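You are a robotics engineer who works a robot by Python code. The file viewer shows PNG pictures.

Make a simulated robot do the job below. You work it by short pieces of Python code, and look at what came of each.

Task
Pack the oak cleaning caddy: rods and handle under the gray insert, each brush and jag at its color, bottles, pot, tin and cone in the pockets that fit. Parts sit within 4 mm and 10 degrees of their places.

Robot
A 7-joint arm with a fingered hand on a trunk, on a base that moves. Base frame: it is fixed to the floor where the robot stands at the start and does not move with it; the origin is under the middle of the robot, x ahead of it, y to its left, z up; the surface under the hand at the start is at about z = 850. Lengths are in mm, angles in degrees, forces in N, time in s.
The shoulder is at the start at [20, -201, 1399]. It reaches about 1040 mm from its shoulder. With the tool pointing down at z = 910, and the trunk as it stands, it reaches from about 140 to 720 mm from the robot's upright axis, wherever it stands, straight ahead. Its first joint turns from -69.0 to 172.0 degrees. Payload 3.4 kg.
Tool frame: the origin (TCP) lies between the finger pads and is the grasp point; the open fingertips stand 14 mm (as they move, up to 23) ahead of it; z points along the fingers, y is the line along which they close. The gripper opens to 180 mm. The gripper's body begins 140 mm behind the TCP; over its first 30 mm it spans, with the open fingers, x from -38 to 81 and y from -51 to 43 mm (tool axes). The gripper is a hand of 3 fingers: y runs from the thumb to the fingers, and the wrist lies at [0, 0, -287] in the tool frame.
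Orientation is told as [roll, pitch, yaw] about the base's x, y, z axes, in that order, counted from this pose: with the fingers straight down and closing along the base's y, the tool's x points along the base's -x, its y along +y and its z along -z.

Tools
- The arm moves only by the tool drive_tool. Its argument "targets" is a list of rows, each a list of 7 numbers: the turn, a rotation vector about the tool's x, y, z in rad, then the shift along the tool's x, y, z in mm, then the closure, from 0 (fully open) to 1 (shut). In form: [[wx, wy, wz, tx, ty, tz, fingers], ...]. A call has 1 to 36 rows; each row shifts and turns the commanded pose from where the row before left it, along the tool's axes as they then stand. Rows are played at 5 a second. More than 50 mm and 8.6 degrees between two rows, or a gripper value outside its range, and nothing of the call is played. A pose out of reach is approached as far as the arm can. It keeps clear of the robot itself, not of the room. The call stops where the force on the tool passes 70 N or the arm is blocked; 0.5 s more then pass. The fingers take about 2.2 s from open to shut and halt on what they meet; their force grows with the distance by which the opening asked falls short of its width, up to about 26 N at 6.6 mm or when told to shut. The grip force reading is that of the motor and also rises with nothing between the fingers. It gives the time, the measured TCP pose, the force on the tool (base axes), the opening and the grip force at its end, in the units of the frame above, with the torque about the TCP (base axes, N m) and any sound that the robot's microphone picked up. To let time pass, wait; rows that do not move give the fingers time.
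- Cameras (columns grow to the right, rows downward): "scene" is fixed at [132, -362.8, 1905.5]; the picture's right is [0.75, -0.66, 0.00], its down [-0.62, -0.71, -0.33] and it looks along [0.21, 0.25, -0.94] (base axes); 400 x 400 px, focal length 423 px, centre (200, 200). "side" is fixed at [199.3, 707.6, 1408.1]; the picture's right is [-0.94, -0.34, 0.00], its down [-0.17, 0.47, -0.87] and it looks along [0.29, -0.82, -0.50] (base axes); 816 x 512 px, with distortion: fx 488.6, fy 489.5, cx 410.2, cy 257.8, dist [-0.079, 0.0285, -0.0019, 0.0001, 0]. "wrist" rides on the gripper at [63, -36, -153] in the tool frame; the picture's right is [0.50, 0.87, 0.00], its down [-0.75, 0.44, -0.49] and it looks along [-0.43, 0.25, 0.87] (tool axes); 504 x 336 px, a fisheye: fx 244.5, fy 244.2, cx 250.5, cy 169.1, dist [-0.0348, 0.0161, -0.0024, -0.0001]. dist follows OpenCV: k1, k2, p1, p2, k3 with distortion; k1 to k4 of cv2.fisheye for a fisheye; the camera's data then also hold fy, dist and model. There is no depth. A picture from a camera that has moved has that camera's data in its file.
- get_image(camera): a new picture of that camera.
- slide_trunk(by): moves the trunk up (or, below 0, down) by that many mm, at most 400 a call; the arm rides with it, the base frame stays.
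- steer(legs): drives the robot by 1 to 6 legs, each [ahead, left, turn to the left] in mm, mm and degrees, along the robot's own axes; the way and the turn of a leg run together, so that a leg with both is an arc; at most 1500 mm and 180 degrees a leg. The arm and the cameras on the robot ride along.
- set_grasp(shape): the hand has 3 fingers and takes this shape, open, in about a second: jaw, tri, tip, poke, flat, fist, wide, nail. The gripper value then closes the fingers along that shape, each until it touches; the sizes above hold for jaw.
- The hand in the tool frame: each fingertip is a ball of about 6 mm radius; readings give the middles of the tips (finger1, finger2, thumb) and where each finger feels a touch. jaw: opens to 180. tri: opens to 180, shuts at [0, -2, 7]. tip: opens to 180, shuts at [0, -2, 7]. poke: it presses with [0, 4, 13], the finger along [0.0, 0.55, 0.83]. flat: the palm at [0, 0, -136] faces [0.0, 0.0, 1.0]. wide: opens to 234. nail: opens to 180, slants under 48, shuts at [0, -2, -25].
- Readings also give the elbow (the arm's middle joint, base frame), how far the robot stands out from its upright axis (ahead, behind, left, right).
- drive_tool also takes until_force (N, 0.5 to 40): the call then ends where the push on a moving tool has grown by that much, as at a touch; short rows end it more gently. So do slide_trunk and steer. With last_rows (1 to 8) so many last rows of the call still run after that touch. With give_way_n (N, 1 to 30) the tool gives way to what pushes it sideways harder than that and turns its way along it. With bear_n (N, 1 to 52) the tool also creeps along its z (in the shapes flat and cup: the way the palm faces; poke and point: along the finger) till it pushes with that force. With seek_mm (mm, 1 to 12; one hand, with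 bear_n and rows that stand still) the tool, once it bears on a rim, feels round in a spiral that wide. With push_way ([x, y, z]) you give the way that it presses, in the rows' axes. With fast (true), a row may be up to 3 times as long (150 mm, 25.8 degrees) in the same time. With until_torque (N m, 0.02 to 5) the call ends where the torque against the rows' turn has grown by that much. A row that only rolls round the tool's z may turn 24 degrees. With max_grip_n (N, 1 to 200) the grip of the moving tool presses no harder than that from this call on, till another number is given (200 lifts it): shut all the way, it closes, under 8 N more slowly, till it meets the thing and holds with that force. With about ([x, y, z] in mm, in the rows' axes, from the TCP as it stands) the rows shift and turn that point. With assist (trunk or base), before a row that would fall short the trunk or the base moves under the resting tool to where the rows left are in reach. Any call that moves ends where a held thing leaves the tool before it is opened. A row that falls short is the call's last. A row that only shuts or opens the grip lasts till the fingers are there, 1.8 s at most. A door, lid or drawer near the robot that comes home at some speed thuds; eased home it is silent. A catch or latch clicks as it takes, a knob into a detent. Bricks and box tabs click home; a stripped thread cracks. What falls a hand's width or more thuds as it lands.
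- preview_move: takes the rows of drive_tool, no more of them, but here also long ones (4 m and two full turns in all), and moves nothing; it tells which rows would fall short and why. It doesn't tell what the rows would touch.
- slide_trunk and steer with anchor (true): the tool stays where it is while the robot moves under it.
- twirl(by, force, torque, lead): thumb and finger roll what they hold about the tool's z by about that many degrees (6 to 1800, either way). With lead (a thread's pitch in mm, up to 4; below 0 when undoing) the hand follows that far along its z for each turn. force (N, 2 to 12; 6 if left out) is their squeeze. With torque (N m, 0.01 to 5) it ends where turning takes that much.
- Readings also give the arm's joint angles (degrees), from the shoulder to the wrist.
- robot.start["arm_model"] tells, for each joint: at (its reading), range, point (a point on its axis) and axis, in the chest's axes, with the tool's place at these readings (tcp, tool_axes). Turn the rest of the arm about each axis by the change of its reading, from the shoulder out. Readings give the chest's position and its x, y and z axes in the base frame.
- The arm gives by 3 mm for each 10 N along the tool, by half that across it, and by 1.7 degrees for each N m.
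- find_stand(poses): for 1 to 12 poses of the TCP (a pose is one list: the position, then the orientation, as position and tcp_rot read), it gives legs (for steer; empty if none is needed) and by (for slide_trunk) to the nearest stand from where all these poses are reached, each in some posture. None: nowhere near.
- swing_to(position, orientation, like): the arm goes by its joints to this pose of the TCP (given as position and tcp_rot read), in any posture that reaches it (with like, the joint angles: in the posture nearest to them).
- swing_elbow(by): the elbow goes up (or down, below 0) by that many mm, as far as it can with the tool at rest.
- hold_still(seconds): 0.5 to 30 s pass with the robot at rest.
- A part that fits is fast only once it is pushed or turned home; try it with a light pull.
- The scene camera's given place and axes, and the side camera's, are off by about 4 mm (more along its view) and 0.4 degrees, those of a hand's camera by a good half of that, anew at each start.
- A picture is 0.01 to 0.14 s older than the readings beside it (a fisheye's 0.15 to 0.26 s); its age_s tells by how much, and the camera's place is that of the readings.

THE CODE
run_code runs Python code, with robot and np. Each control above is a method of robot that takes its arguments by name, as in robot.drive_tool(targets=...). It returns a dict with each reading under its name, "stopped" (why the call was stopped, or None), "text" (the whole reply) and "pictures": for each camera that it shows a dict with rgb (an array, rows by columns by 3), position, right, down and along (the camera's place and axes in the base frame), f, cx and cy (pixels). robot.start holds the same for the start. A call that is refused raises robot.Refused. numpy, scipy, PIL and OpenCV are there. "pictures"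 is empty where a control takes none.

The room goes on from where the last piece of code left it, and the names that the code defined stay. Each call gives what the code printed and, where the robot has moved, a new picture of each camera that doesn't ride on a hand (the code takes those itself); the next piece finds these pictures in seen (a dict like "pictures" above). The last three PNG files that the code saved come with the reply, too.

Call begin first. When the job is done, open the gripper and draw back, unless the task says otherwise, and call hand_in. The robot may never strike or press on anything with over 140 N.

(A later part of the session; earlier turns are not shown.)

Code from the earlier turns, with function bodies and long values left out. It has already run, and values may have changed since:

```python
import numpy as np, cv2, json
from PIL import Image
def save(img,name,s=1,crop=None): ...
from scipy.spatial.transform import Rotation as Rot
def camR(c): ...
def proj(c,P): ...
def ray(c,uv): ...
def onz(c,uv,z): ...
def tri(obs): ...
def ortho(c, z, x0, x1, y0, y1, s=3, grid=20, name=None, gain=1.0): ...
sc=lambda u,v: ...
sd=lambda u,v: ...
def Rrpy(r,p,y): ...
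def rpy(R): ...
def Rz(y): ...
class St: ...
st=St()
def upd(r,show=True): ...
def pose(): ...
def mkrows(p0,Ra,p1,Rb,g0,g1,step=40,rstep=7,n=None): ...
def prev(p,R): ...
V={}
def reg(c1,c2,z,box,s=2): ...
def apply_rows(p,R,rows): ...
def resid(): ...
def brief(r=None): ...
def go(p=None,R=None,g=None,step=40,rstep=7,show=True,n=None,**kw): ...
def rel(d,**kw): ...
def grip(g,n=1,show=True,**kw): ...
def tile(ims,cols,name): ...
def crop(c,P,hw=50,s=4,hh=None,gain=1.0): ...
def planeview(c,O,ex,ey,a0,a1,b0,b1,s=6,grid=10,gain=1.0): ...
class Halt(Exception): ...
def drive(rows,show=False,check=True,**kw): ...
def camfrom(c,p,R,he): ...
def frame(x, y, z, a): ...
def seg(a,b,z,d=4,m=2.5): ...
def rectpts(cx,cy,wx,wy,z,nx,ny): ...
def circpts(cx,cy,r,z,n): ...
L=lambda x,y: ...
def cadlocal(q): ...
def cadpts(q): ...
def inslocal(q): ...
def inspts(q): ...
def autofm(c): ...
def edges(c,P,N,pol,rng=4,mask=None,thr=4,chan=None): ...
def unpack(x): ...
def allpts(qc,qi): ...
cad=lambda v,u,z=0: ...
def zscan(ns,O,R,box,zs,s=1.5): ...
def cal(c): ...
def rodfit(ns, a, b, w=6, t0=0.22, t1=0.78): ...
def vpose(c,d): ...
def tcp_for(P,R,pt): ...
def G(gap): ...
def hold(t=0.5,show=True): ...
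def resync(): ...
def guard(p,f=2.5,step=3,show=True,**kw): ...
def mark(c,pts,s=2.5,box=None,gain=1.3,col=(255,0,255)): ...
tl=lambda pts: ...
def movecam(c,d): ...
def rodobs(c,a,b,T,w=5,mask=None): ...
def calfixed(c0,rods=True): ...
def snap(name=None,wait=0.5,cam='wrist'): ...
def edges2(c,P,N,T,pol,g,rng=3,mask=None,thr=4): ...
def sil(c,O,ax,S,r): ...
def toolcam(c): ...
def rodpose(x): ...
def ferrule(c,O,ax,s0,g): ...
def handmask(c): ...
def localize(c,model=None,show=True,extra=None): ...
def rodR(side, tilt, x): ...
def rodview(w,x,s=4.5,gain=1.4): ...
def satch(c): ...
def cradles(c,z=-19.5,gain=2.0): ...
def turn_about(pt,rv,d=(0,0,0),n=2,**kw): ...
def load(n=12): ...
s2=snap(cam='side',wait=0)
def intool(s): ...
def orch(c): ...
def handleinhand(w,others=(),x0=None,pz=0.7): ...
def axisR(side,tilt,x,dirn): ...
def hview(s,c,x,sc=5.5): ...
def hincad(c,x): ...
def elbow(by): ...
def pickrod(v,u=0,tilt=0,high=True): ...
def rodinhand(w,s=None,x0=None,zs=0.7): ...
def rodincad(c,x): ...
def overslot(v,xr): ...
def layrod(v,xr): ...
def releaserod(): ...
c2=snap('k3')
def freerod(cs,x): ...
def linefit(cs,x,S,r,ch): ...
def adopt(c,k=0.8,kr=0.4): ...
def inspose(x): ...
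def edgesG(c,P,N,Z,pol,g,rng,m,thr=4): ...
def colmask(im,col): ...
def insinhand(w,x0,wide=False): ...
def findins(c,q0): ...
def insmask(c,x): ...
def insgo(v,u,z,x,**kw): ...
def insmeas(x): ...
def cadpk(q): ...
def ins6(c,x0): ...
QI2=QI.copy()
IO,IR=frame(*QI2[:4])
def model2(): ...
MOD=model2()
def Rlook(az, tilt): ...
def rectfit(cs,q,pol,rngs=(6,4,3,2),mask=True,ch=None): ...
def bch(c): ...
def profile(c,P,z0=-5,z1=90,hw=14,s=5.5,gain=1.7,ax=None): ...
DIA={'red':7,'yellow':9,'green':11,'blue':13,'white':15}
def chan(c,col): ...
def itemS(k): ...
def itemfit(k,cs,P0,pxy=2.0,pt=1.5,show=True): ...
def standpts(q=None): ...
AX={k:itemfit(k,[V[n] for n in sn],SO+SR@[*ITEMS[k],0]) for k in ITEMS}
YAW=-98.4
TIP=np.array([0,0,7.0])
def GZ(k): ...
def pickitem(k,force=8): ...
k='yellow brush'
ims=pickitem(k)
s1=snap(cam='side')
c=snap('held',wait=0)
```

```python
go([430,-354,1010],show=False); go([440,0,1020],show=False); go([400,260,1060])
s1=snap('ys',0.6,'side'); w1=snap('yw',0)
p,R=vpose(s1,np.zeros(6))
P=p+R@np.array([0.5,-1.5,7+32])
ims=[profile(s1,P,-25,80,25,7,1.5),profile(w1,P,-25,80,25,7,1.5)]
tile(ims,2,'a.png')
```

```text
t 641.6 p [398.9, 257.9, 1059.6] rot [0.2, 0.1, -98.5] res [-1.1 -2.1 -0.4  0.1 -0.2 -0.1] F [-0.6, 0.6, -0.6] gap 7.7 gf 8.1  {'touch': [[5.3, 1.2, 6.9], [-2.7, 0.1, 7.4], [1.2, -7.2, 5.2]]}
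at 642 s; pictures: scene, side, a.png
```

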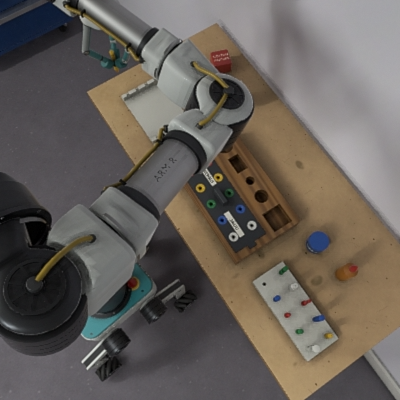

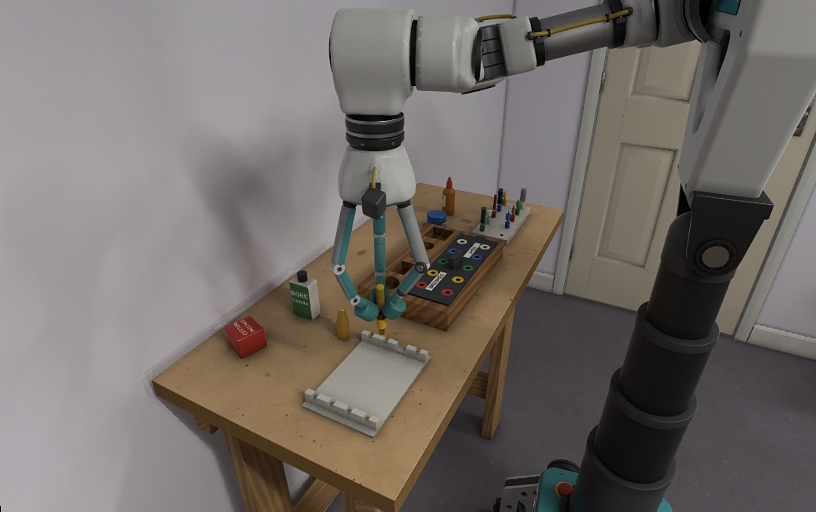

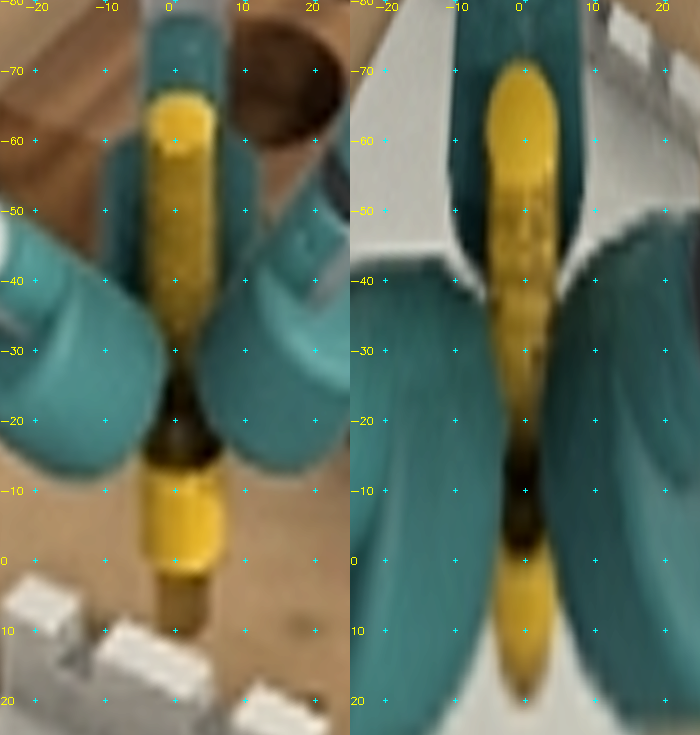

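```python
print(IO,IR,QI2)
UU={'red':100.3,'yellow':50.1,'green':0,'blue':-50.1,'white':-100.3}
def hole(k):
    col,ty=k.split(); return IO+IR@np.array([27.15 if ty=='brush' else -27.15,UU[col],0])
def tipc(n=3):
    T=np.mean([hold(0.5,False)['fingertips'] for i in range(n)],0); 
    # circumcentre
    A=2*(T[1:,:2]-T[0,:2]); b=(T[1:,:2]**2).sum(1)-(T[0,:2]**2).sum(); c=np.linalg.solve(A,b)
    print(' tips',T.round(1).tolist(),'centre',c.round(2),'r',np.linalg.norm(T[0,:2]-c).round(2)); return np.r_[c,T[:,2].mean()]
k='yellow brush'; H=hole(k); print(H)
ct=tipc()
base_t=np.array([ct[0],ct[1],7+32.])
T=tcp_for(H,Rz(YAW),base_t)
go([T[0],T[1],1000],show=False); go(T+[0,0,25])
c=snap('h1'); 
def heldmask(c,k,base_t):
    p,R=vpose(c,np.zeros(6)); m=np.zeros(c['rgb'].shape[:2],np.uint8)
    uv=proj(c['cal'],np.array([p+R@(base_t+[0,0,z]) for z in(10,-62)]))
    cv2.line(m,tuple(map(int,uv[0])),tuple(map(int,uv[1])),1,34); return m
localize(c,MOD,extra=heldmask(c,k,base_t))
p,R=c['lp'],c['lR']
im=mark(c,np.vstack([MOD[0][::3],[p+R@(base_t+[0,0,10])],[H]]),2.5)
Image.fromarray(im).save('a.png')
```

```text
[ 399.12179962 -128.87736717  897.86342381] [[ 0.98937145  0.14541025  0.        ]
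 [-0.14541025  0.98937145  0.        ]
 [ 0.          0.          1.        ]] [ 399.12179962 -128.87736717  897.86342381   -8.3610364    54.31091297   50.13532553   11.00308972]
[433.26828778 -83.25774589 897.86342381]
 tips [[7.9, 3.8, 7.2], [-6.7, 2.3, 7.3], [-0.4, -10.2, 5.7]] centre [ 1.08 -1.62] r 8.71
t 647.1 p [433.4, -86.2, 960.3] rot [-0.1, 0.0, -98.3] res [-1.3 -1.6 -1.6  0.   0.1  0.1] F [-0.6, -0.7, 0.6] gap 7.2 gf 7.1  {'touch': [[5.7, 1.2, 6.9], [-3.1, 0.0, 7.0], [0.5, -7.6, 7.0]]}
loc n 129 true-cmd [-0.98 -1.53 -1.46] [-0.07  0.01  0.09] med 0.26
at 648 s; pictures: scene, side, a.png
```

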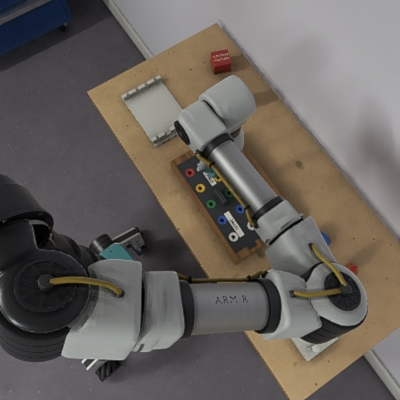

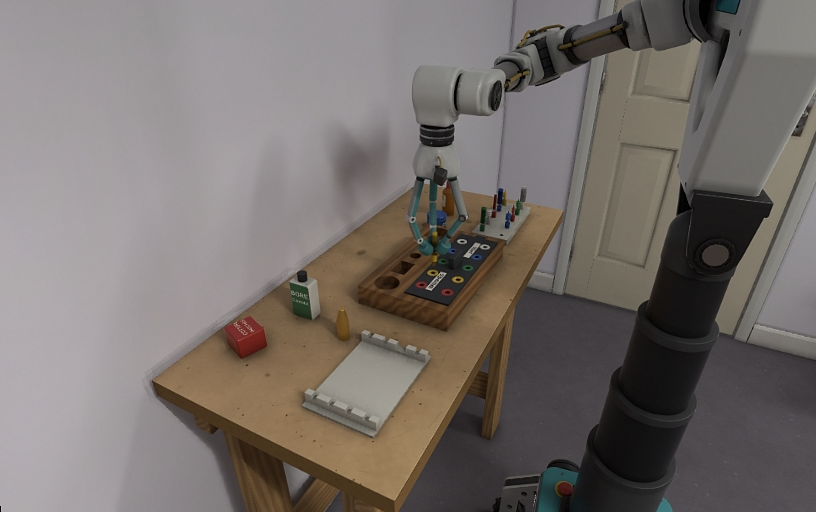

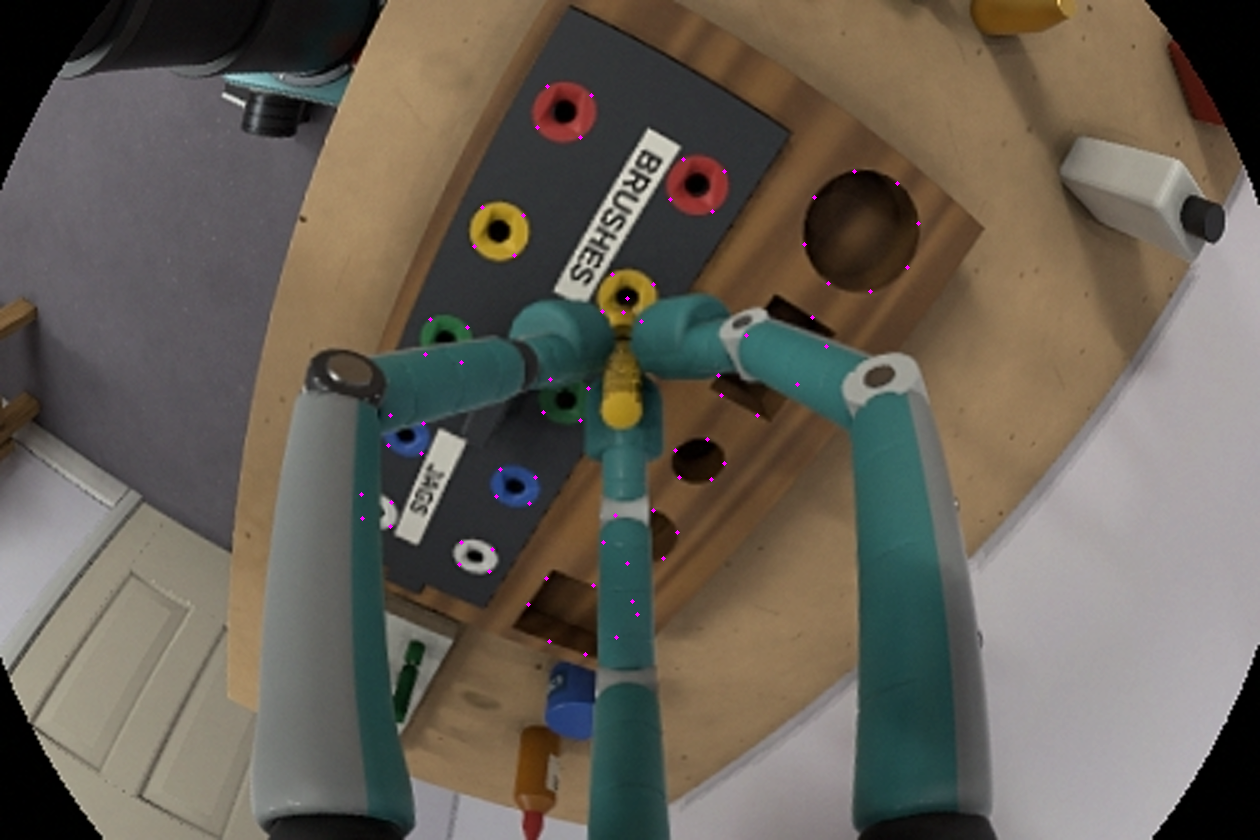

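```python
adopt(c)
base_t=np.array([0.7,-1.5,39.]); T=tcp_for(H,Rz(YAW),base_t)
go(T+[0,0,13],Rz(YAW),step=6)
c=snap('h2'); localize(c,MOD,extra=heldmask(c,k,base_t))
p,R=c['lp'],c['lR']; print('stud tip - hole',(p+R@(base_t+[0,0,10])-H).round(2))
s=snap('h2s',0,'side')
tile([mark(c,[p+R@(base_t+[0,0,z]) for z in(10,-61.5)],6,(200,90,300,190),1.6),mark(s,[H],6,(390,200,490,300),1.6)],2,'a.png')
```

```text
t 648.4 p [434.7, -83.3, 947.7] rot [0.1, 0.0, -98.3] res [ 0.1  0.9 -2.2 -0.  -0.1  0.1] F [-0.1, -0.9, -0.1] gap 7.6 gf 7.5  {'touch': [[5.7, 1.5, 7.0], [-2.4, -0.3, 7.1], [1.0, -6.8, 6.5]]}
loc n 125 true-cmd [-0.01  0.73 -1.44] [-0.06  0.01  0.07] med 0.23
stud tip - hole [-0.01  0.68  1.55]
at 649 s; pictures: scene, side, a.png
```

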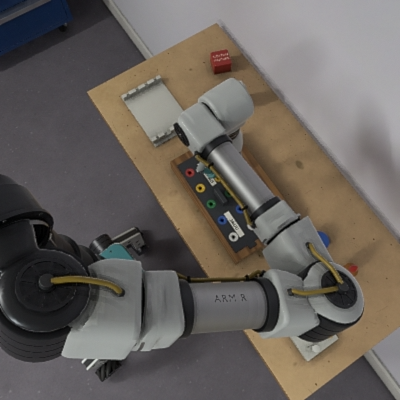

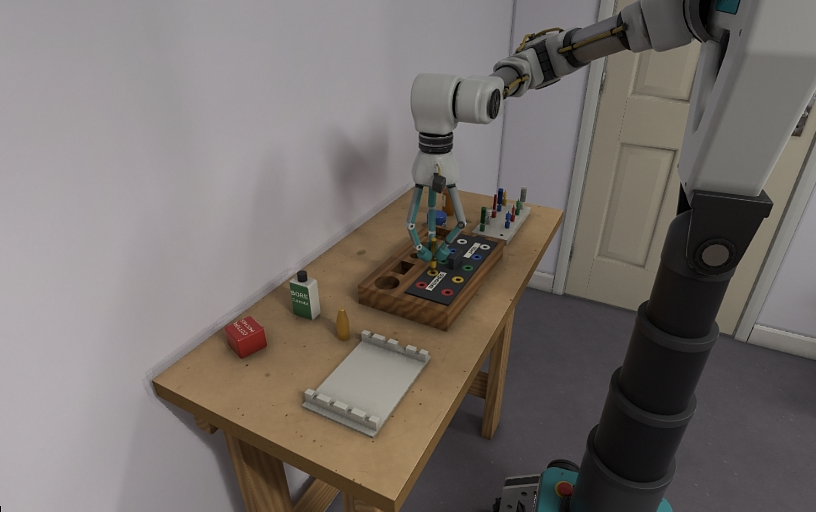

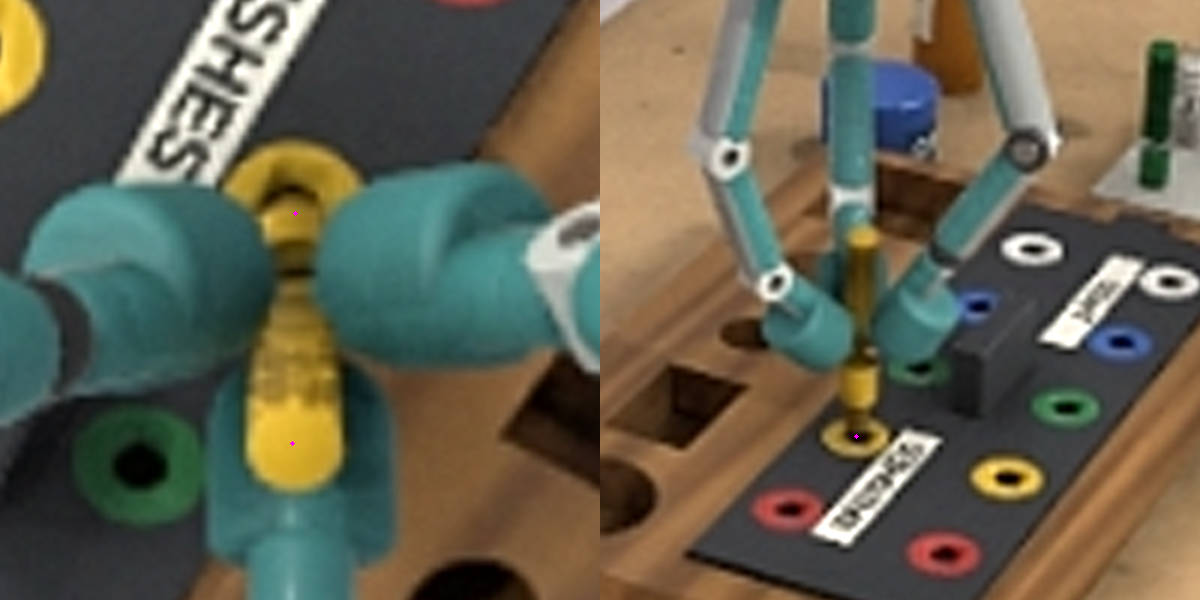

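```python
adopt(c,0.6)
s=guard(T+[0,0,-7],2.5,2.0); hold()
c=snap('h3',0); localize(c,MOD,extra=heldmask(c,k,base_t))
p,R=c['lp'],c['lR']; print('collar base - hole',(p+R@(base_t)-H).round(2))
s=snap('h2s',0,'side')
tile([mark(c,[p+R@(base_t+[0,0,z]) for z in(10,-61.5)],6,(200,90,300,190),1.6),mark(s,[H],6,(390,200,490,300),1.6)],2,'a.png')
```

```text
guard STOP cp [434.6 -84.1 932.5] left 2.7 F [-0.1, -1.0, 0.1] touch [[5.7, 1.2, 7.2], [-3.3, 0.1, 7.0], [1.3, -7.0, 6.4]]
 hold [434.8, -82.4, 933.1] [-0.1, 0.0, -98.3] F [-0.19, -0.31, 0.2] T [-0.02, -0.02, -0.02] gap 9.1 gf 7.9 tips [[7.2, 3.3, 6.2], [-6.7, 2.3, 7.3], [0.3, -10.7, 5.9]] touch [[4.9, 0.8, 7.3], [-2.1, 0.3, 6.8], [2.0, -6.2, 6.3]] 
loc n 126 true-cmd [-0.21  1.39  0.47] [-0.06  0.05  0.04] med 0.25
collar base - hole [-0.25  1.39 -3.85]
at 652 s; pictures: scene, side, a.png
```

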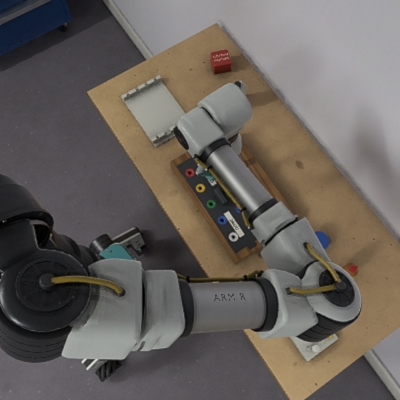

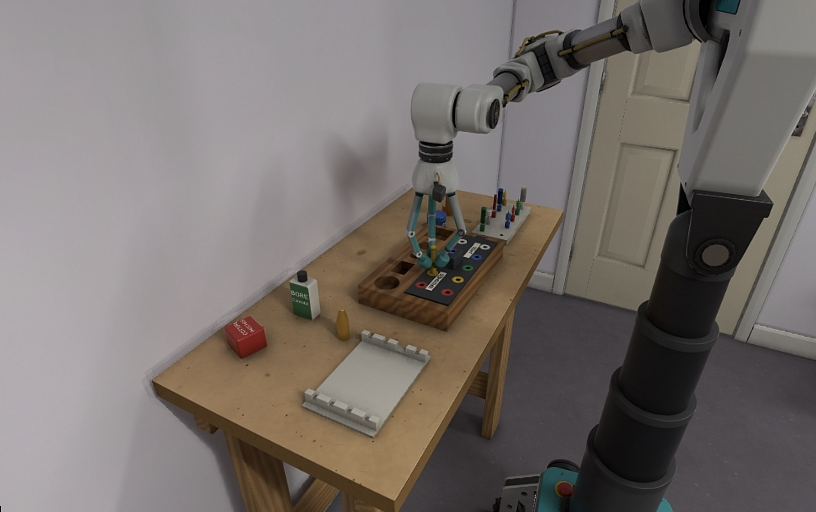

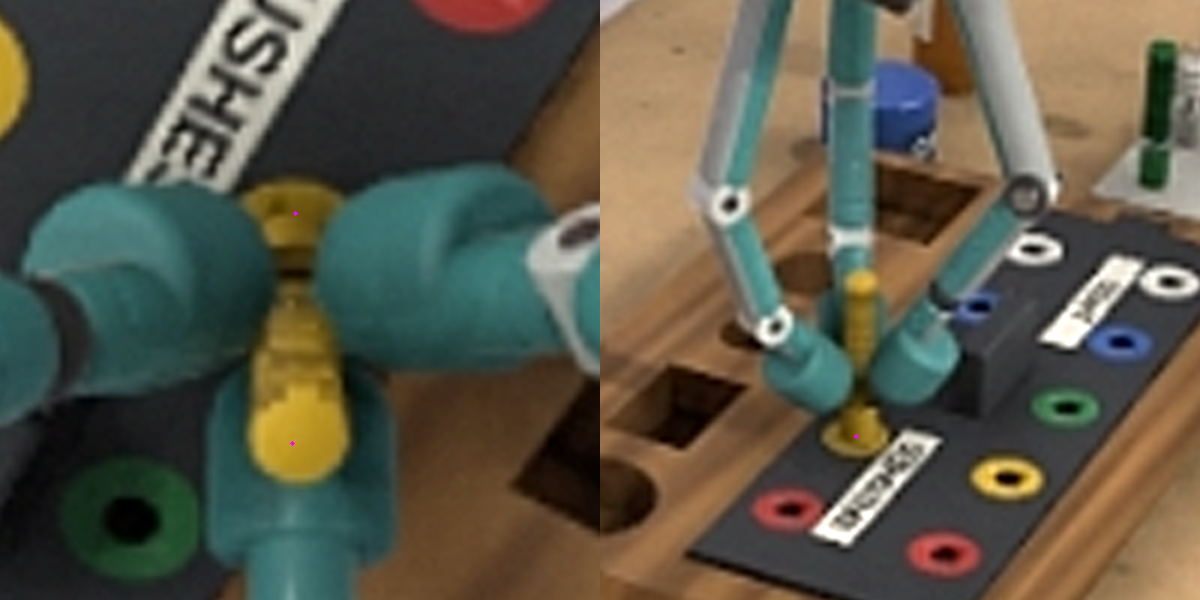

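```python
def topz(c,k,base_t):
    # report brush top in tool frame (z along axis) from the wrist picture
    return profile(toolcam(c),base_t,40,80,14,6,1.5,ax=np.array([0,0,-1.]))
a0=topz(V['h2'],k,base_t); a1=topz(V['h3'],k,base_t)
for i in range(2):
    go(st.cp+[0,0,-1.0],show=False); hold(0.6)
c=snap('h4',0); localize(c,MOD,extra=heldmask(c,k,base_t))
p,R=c['lp'],c['lR']; print('collar base - hole',(p+R@(base_t)-H).round(2))
tile([a0,a1,topz(c,k,base_t)],3,'a.png')
```

```text
hold [435.0, -82.9, 932.8] [0.0, -0.1, -98.4] F [0.22, -0.18, 2.25] T [0.01, 0.01, 0.0] gap 9.3 gf 8.3 tips [[7.2, 3.3, 6.2], [-6.7, 2.3, 7.3], [0.3, -10.7, 5.9]] touch [[5.1, 1.4, 6.5], [-3.2, 0.0, 7.1], [1.1, -7.1, 5.8]] 
 hold [436.1, -83.0, 931.6] [0.1, -0.1, -98.4] F [0.05, -0.41, 4.35] T [0.02, 0.02, 0.0] gap 9.7 gf 7.9 tips [[7.1, 2.2, 6.4], [-6.7, 2.3, 7.3], [0.3, -10.7, 5.9]] touch [[4.7, 0.3, 6.5], [-3.1, 0.0, 7.5], [1.2, -7.0, 5.9]] 
loc n 126 true-cmd [0.02 0.78 1.71] [-0.06 -0.03  0.04] med 0.26
collar base - hole [ 0.03  0.79 -4.61]
at 654 s; pictures: scene, side, a.png
```

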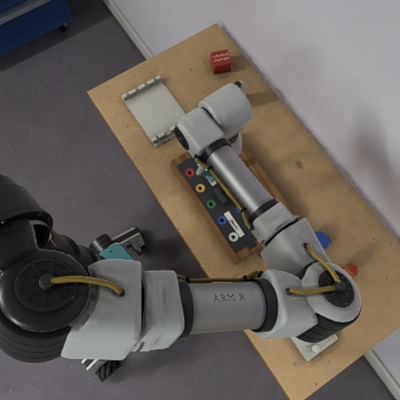

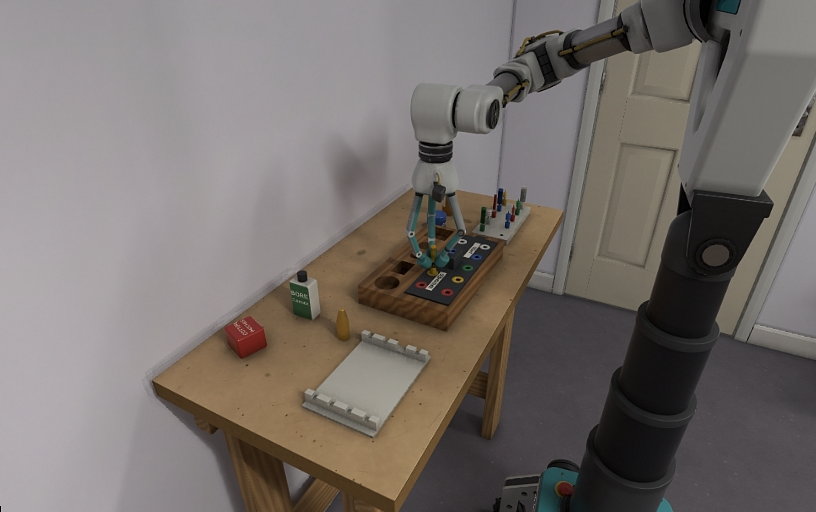

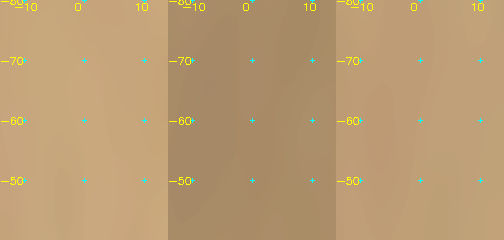

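```python
go(st.cp+[0,0,1.8],show=False)
grip(G(DIA['yellow']+17),2,show=False); hold()
guard(st.cp+[0,0,50],2.5,5)
c=snap('h5'); localize(c,MOD)
s=snap('h5s',0,'side')
O2,ax2=itemfit(k,[c,s],H+[0,0,-4],1.0,3)
tile([mark(c,[H],5,(190,70,310,190),1.6),mark(s,[H],6,(390,200,490,300),1.6),profile(c,H,-10,75,14,7,1.6),profile(s,H,-10,75,14,7,1.6)],2,'a.png')
```

```text
hold [435.7, -82.7, 931.6] [0.0, -0.1, -98.4] F [-0.36, 0.05, 0.15] T [0.06, 0.01, 0.02] gap 26.1 gf 0.1 tips [[16.8, 10.0, 7.8], [-16.1, 9.3, 7.1], [-0.3, -19.2, 6.9]] touch None 
 guard free cp [434.6 -84.1 982.3] left 0.0 F [0.7, -0.4, 0.5] touch None
loc n 139 true-cmd [0.59 1.7  0.69] [-0.05  0.02  0.05] med 0.22
yellow brush [-0.97  0.18 -0.53  2.65  1.01] [17, 32]
at 659 s; pictures: scene, side, a.png
```

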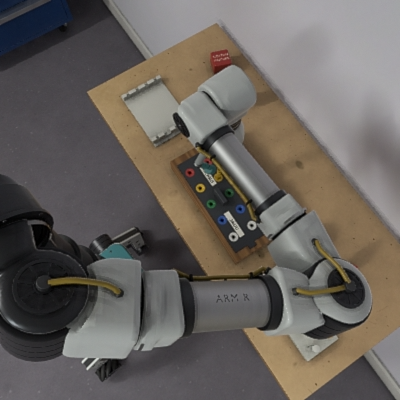

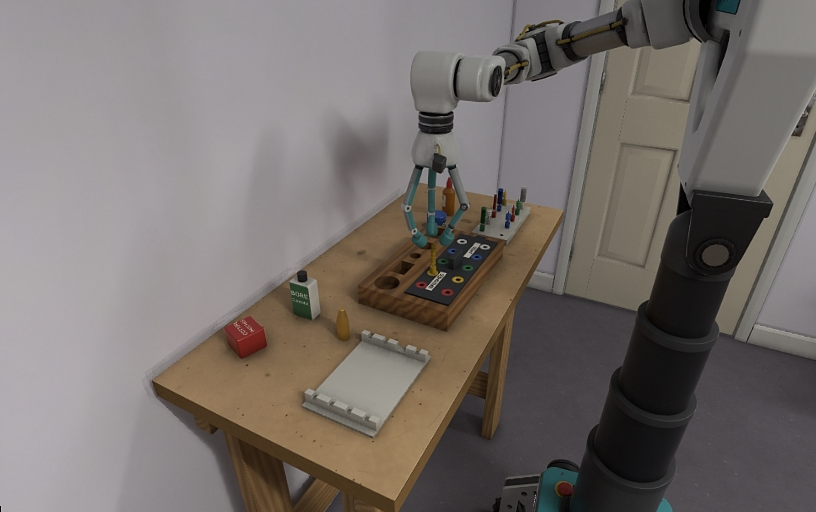

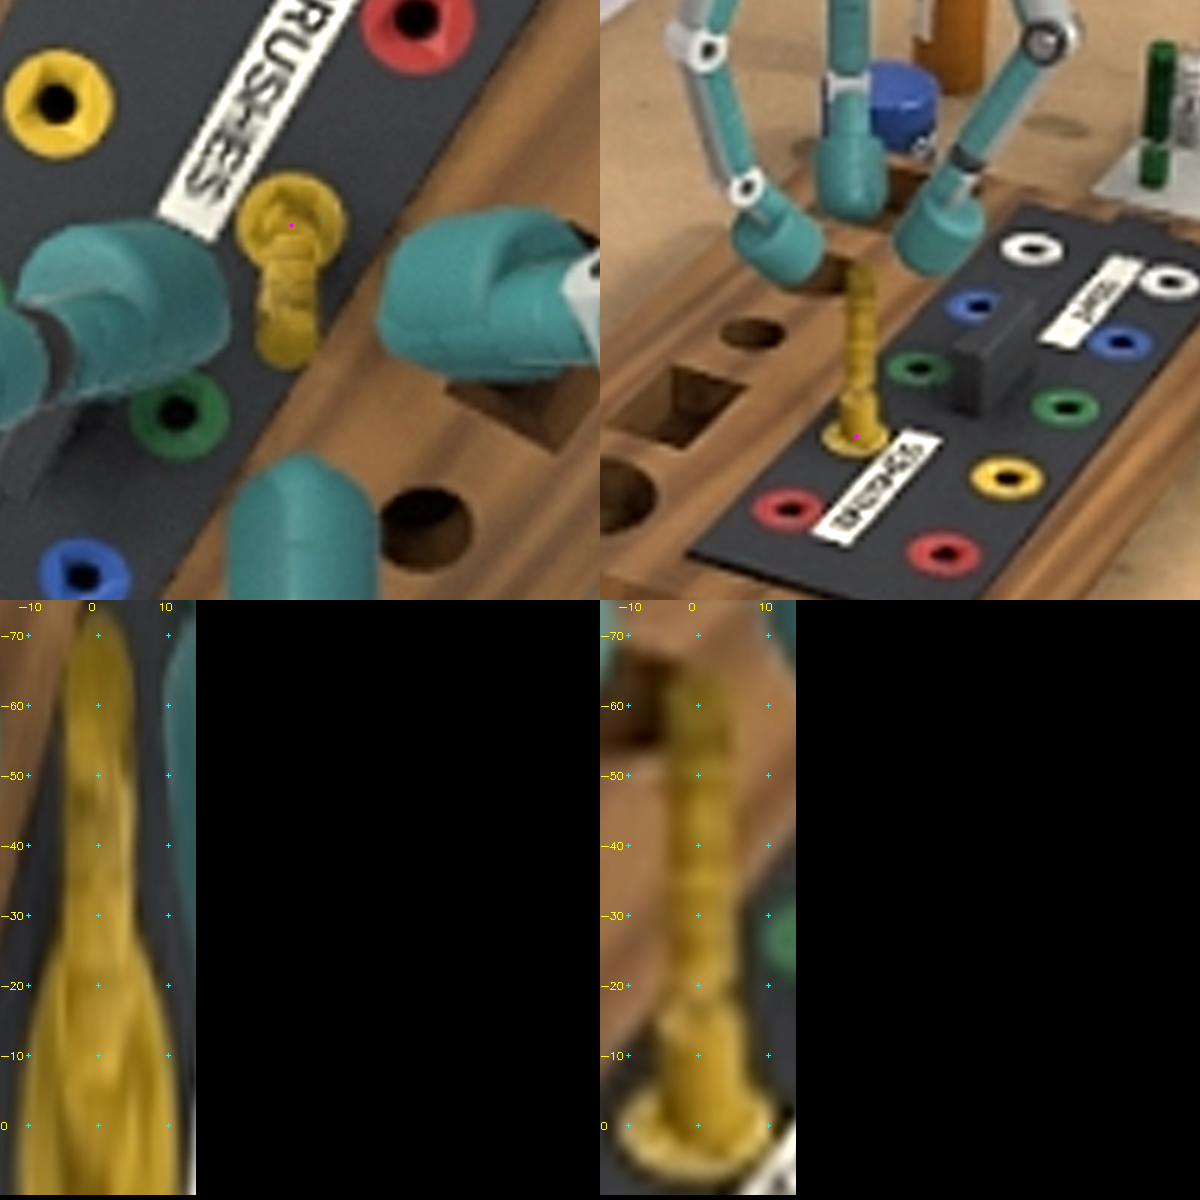

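```python
go([433,-84,1000],show=False); go([540,-20,990],show=False); c1=snap('v1'); localize(c1,MOD)
go([430,60,990],show=False); c2=snap('v2'); localize(c2,MOD)
go([370,20,975],show=False); c3=snap('v3'); localize(c3,MOD)
tile([profile(c,H,-15,80,16,7,1.6) for c in(c1,c2,c3)],3,'a.png')
for c in(c1,c2,c3):
    d=c['cal']['position']-H; print(d.round(0),np.degrees(np.arctan2(d[2]-30,np.hypot(*d[:2]))))
tile([mark(c,[H],1.2) for c in(c1,c2,c3)],2,'b.png')
```

```text
loc n 111 true-cmd [1.05 0.47 2.91] [-0.03  0.03  0.08] med 0.28
loc n 144 true-cmd [-0.06  3.53  1.7 ] [-0.09 -0.06  0.09] med 0.26
loc n 143 true-cmd [-0.13  5.2   0.62] [-0.11 -0.07  0.06] med 0.25
[ 80. 133. 251.] 54.95200299638856
[-31. 216. 250.] 45.242201326277474
[-91. 178. 234.] 45.612303514351396
at 666 s; pictures: scene, side, a.png, b.png
```

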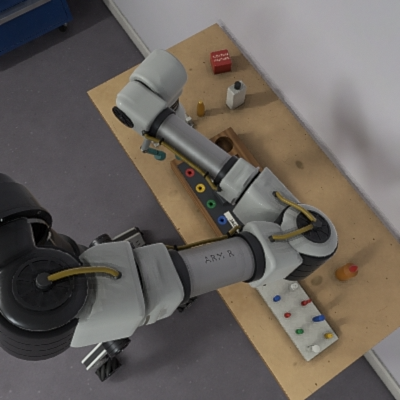

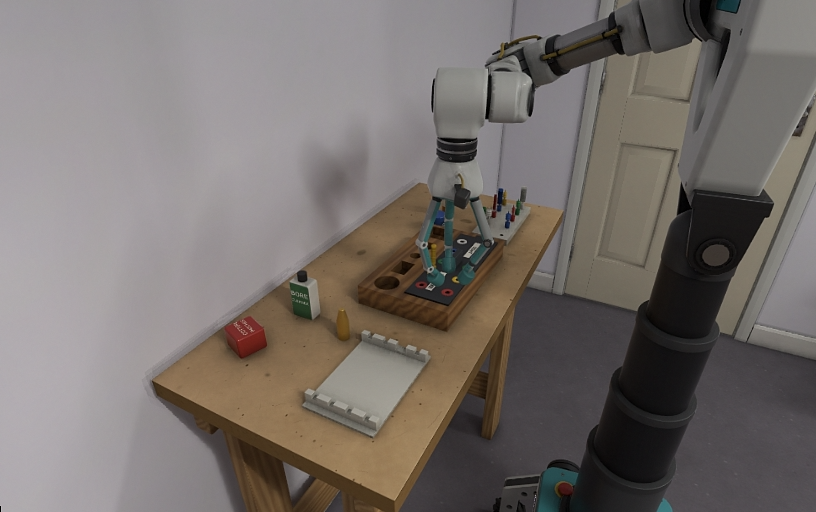

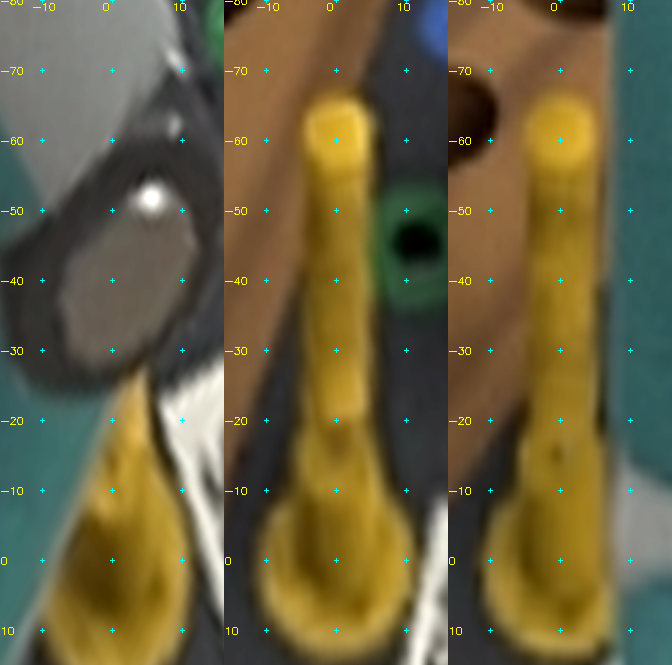

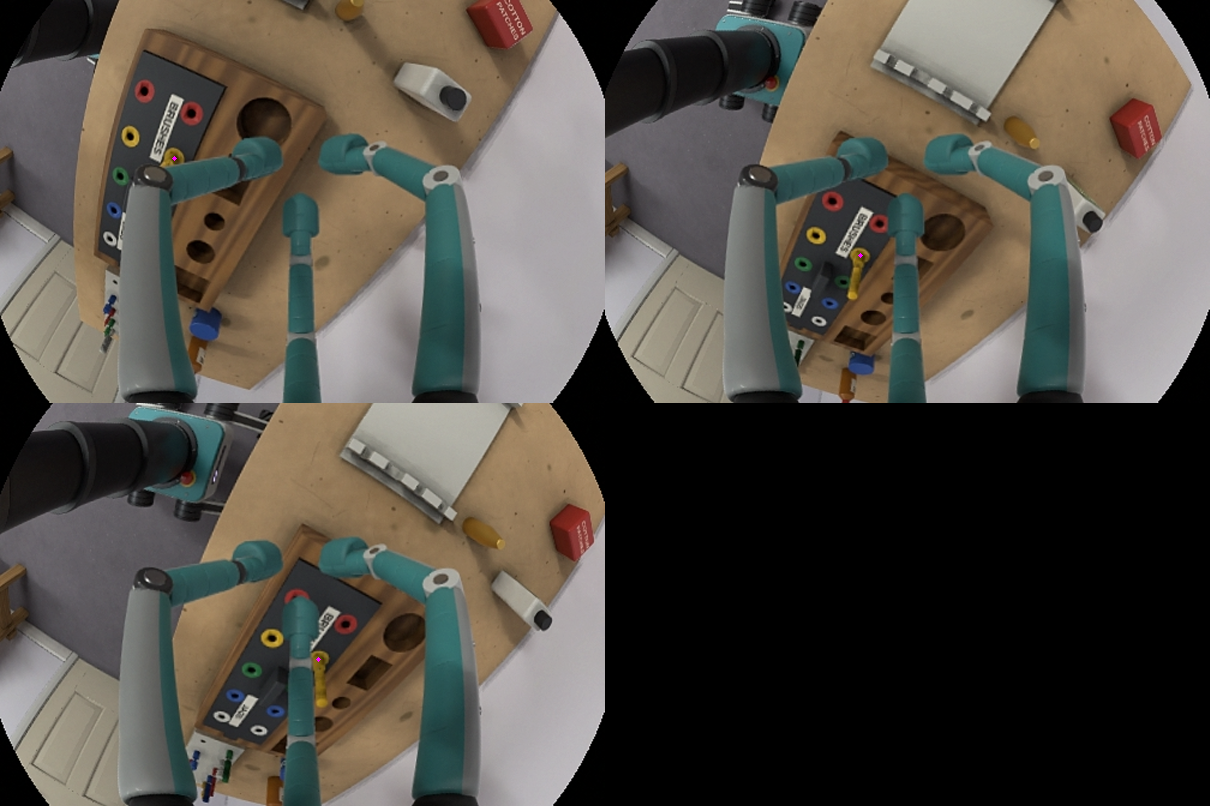

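```python
adopt(c3,1.0,0.5)
GZD={'green brush':42}
def GZ(k): return GZD.get(k,32 if 'brush' in k else 29.5)
ZC=1020
def to_stand(k):
    if st.cp[0]<425: go([430,st.cp[1],min(st.cp[2]+15,ZC)],show=False)
    go([max(st.cp[0],430),st.cp[1],ZC],show=False); go([430,-300,ZC],show=False)
    O,ax=AX[k]; go([max(O[0],380),min(O[1],-360),990],show=False)
go([430,20,990],show=False)
to_stand('white brush')
print(AX['white brush'])
ims=pickitem('white brush'); tile(ims,3,'a.png')
```

```text
(array([ 320.71064026, -529.9594177 ,  865.77871321]), array([-0.01674353,  0.00983227,  0.99981147]))
white brush [1.01 0.68 0.06 0.03 0.18] [18]
 guard free cp [ 320.2 -529.6  904.8] left 0.0 F [-0.3, -0.5, 0.2] touch None
 hold [320.0, -531.8, 904.1] [0.0, 0.0, -98.4] F [0.19, -0.06, 0.07] T [0.0, 0.01, 0.02] gap 12.6 gf 5.8 tips [[11.8, 7.3, 6.5], [-7.0, 4.6, 5.7], [0.3, -12.1, 7.3]] touch [[8.4, 3.9, 6.9], [-3.2, 3.7, 6.9], [0.8, -8.2, 7.4]] 
 guard free cp [ 320.2 -529.6  926.8] left 0.0 F [-0.6, 0.2, 0.4] touch [[9.0, 4.4, 7.5], [-2.9, 2.9, 6.9], [0.4, -8.2, 6.7]]
 hold [321.4, -532.1, 925.5] [0.0, -0.1, -98.4] F [-0.31, -0.43, 0.35] T [0.02, 0.0, 0.01] gap 12.6 gf 5.9 tips [[12.1, 7.1, 7.4], [-7.0, 4.6, 5.7], [0.3, -12.1, 7.3]] touch [[9.1, 4.1, 6.6], [-3.4, 3.2, 7.1], [1.5, -7.9, 7.4]]
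at 685 s; pictures: scene, side, a.png
```

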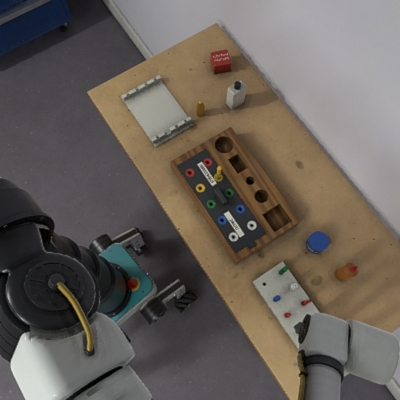

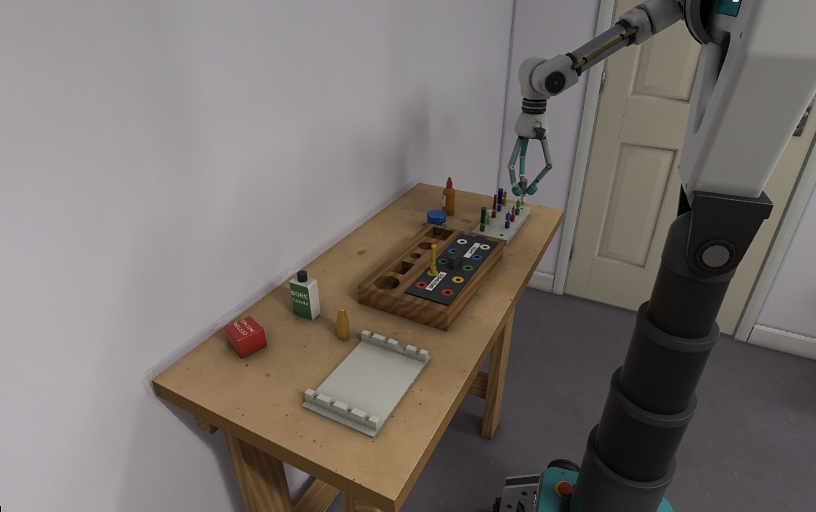

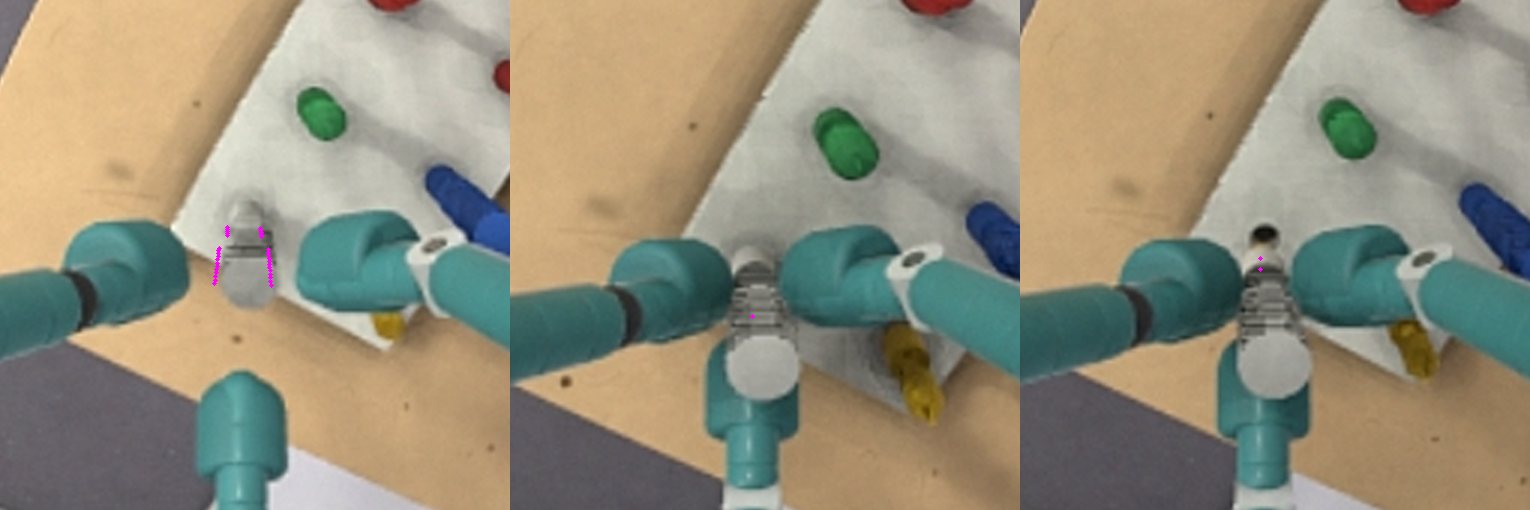

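```python
def tcam(c):
    d=toolcam(c); d.pop('cal',None); return d
def inhand(c,k,ct,st_xy=None,top_xy=None,gain=1.8):
    tc=tcam(c); zb=7+GZ(k); out=[]
    e2=np.array([-63,36,0.]); e2/=np.linalg.norm(e2); e1=np.array([e2[1],-e2[0],0])
    top=61.5 if 'brush' in k else 37
    for z,r,xy in((zb+9,3.5,st_xy),(zb-top,DIA[k.split()[0]]/2,top_xy)):
        im=planeview(tc,np.array([0,0,z]),e1,e2,-14,14,-14,14,14,5,gain)
        xy=ct[:2] if xy is None else xy
        q=np.r_[xy,0]; u=(np.array([q@e1,q@e2])+14)*14
        for a in np.arange(0,360,20): cv2.circle(im,(int(u[0]+14*r*np.cos(np.radians(a))),int(u[1]+14*r*np.sin(np.radians(a)))),1,(255,0,255),-1)
        if z>zb:
            pass
        out.append(im)
    return out
E2=np.array([-63,36,0.]); E2/=np.linalg.norm(E2); E1=np.array([E2[1],-E2[0],0])
def carry(k):
    go([st.cp[0],st.cp[1],990],step=15,show=False); go([430,-330,ZC],step=30,show=False)
    H=hole(k); go([max(H[0],425),H[1],ZC],step=30,show=False)
k='white brush'; carry(k); H=hole(k); ct=tipc()
base_t=np.array([ct[0],ct[1],7+GZ(k)]); T=tcp_for(H,Rz(YAW),base_t)
go(T+[0,0,40],step=20)
c=snap('h1'); localize(c,MOD,extra=heldmask(c,k,base_t))
print(ct@E1,ct@E2)
tile(inhand(c,k,ct)+inhand(V['h1'] if 0 else V['yw'],'yellow brush',np.array([.7,-1.5,7])),2,'a.png')
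```

```text
tips [[12.3, 6.4, 7.0], [-6.7, 4.5, 6.8], [0.4, -10.8, 6.9]] centre [ 3.36 -0.13] r 11.07
t 693.0 p [410.3, -239.1, 975.5] rot [0.0, 0.0, -98.4] res [-0.7 -3.7 -1.4  0.   0.   0. ] F [0.4, 0.8, 0.2] gap 11.6 gf 5.6  {'touch': [[9.7, 5.4, 6.3], [-2.7, 2.5, 7.1], [0.7, -6.3, 7.5]]}
loc n 108 true-cmd [-0.69 -3.38 -0.25] [-0.13  0.07  0.05] med 0.2
1.5532038524222973 -2.980029403283918
at 694 s; pictures: scene, side, a.png
```

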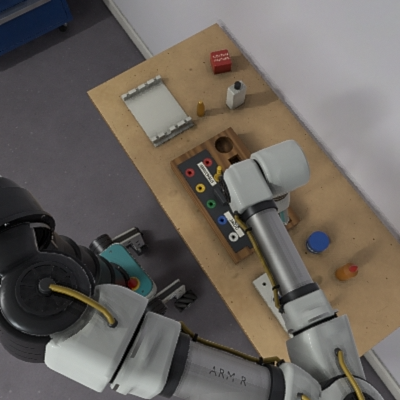

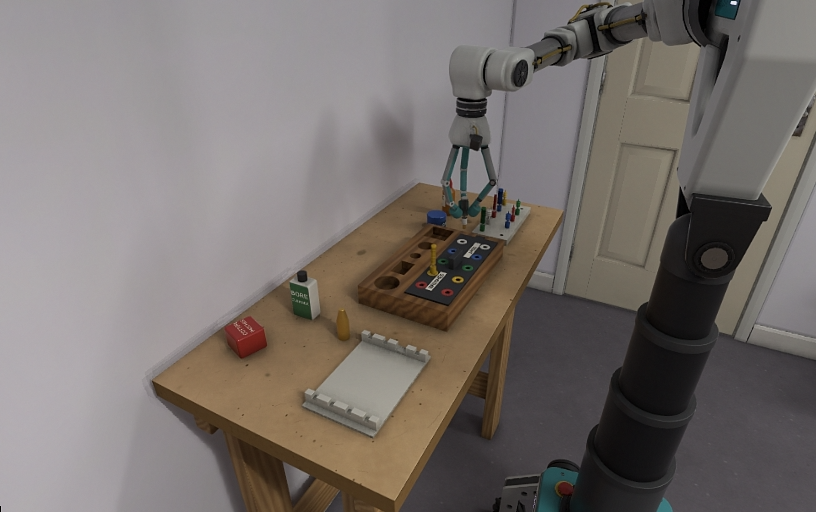

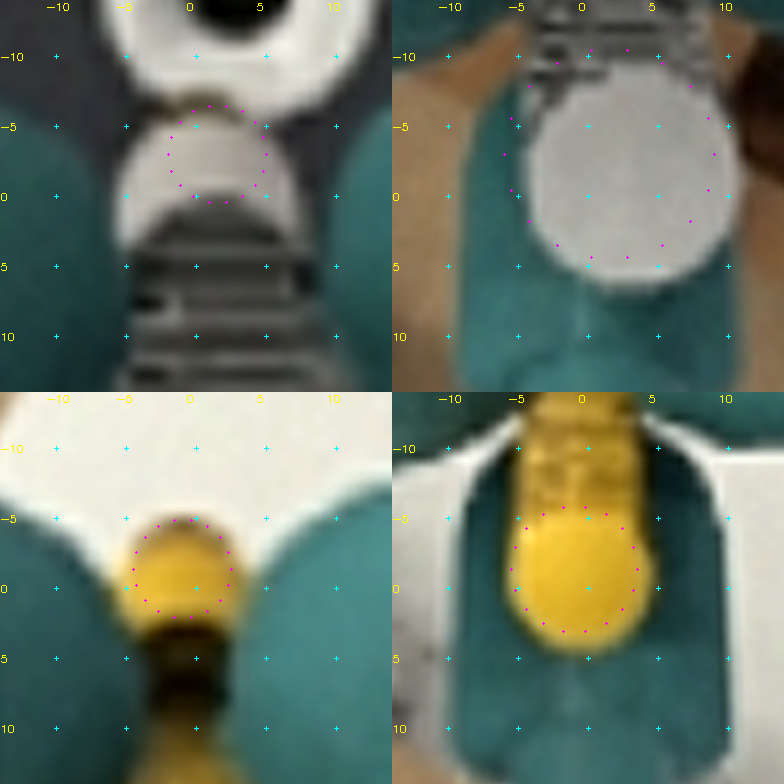

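```python
PLACED=['yellow brush']
def placedmask(c):
    m=np.zeros(c['rgb'].shape[:2],np.uint8)
    for kk in PLACED:
        Hh=hole(kk); uv=proj(c['cal'],np.array([Hh+[0,0,z] for z in(3,62 if 'brush' in kk else 46)]))
        if np.abs(uv).max()<2000: cv2.line(m,tuple(map(int,uv[0])),tuple(map(int,uv[1])),1,22)
    return m
def loc2(k,base_t,name=None,wait=0.5):
    c=snap(name,wait); localize(c,MOD,extra=heldmask(c,k,base_t)|placedmask(c)); return c
def place(k,stud,top,c=None,bias=0.6):
    zb=7+GZ(k); L=61.5 if 'brush' in k else 37
    S=stud[0]*E1+stud[1]*E2+[0,0,zb+9]; Tp=top[0]*E1+(top[1]-bias)*E2+[0,0,zb-L]
    a=S-Tp; a/=np.linalg.norm(a); bt=S-a*9
    R0=Rz(YAW); d=R0@a; rv=np.cross(d,[0,0,-1.]); R=Rot.from_rotvec(rv).as_matrix()@R0
    print('tilt',np.degrees(np.linalg.norm(rv)).round(1)); H=hole(k); T=tcp_for(H,R,bt); st.pl=(k,bt,T,R)
    if c is not None: adopt(c,1.0,0.5)
    go(T+[0,0,20],R,step=10,show=False); c=loc2(k,bt); adopt(c,0.9)
    go(T+[0,0,13],R,step=5,show=False); c=loc2(k,bt); e=c['lp']+c['lR']@bt-H; print('base-hole',e.round(2)); adopt(c,0.7)
    im0=mark(c,[H],6,(200,90,300,190),1.6)
    s=guard(T+[0,0,-1.5],2.0,2.0); hold()
    c=loc2(k,bt,'pl',0); e=c['lp']+c['lR']@bt-H; print('base-hole',e.round(2)); st.e=e
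    sd=snap(None,0,'side'); u,v=proj(sd['cal'],H+[0,0,25]).astype(int)
    return [im0,mark(c,[H],6,(200,90,300,190),1.6),mark(sd,[H],6,(u-40,v-50,u+40,v+50),1.6)]
def release(k,extra=15):
    col=k.split()[0]; H=hole(k)
    grip(G(DIA[col]+extra),2,show=False); r=hold()
    if r.get('touch'): print('still touching')
    s=guard(st.cp+[0,0,45],2.5,5)
    if s: raise Halt('release stop')
    if k not in PLACED: PLACED.append(k)
    go([max(st.cp[0],425),st.cp[1],1000],Rz(YAW),show=False)
    go([max(H[0],425),H[1]+95,1000],show=False)
    c=snap('rl'); localize(c,MOD,extra=placedmask(c)); adopt(c,0.9); sd=snap(None,0,'side')
    return [profile(c,H,-15,80,16,6,1.6),profile(sd,H,-15,80,16,6,1.6)]
ims=place('white brush',(0.2,-4.0),(3.3,-1.5),V['h1']); tile(ims,3,'a.png')
```

```text
tilt 3.0
loc n 98 true-cmd [0.38 0.32 0.37] [ 0.18 -0.08  0.03] med 0.22
loc n 98 true-cmd [ 0.34 -0.35  0.57] [ 0.15 -0.03  0.06] med 0.27
base-hole [ 0.36 -0.25 13.58]
 guard free cp [ 410.2 -235.4  935.4] left 0.0 F [-0.2, -0.5, -0.7] touch [[8.7, 4.7, 7.1], [-3.2, 3.4, 7.5], [0.5, -7.1, 6.2]]
 hold [412.0, -237.4, 934.3] [3.0, 0.2, -98.2] F [0.37, 0.17, -0.18] T [0.02, -0.01, 0.02] gap 11.2 gf 5.7 tips [[12.7, 7.8, 6.7], [-6.7, 4.5, 6.8], [0.4, -10.8, 6.9]] touch [[9.7, 5.4, 7.1], [-3.1, 4.5, 6.8], [0.7, -7.3, 6.4]] 
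loc n 95 true-cmd [ 0.4  -0.67 -0.18] [ 0.1  -0.01  0.03] med 0.28
base-hole [ 0.41 -0.56 -1.67]
at 699 s; pictures: scene, side, a.png
```

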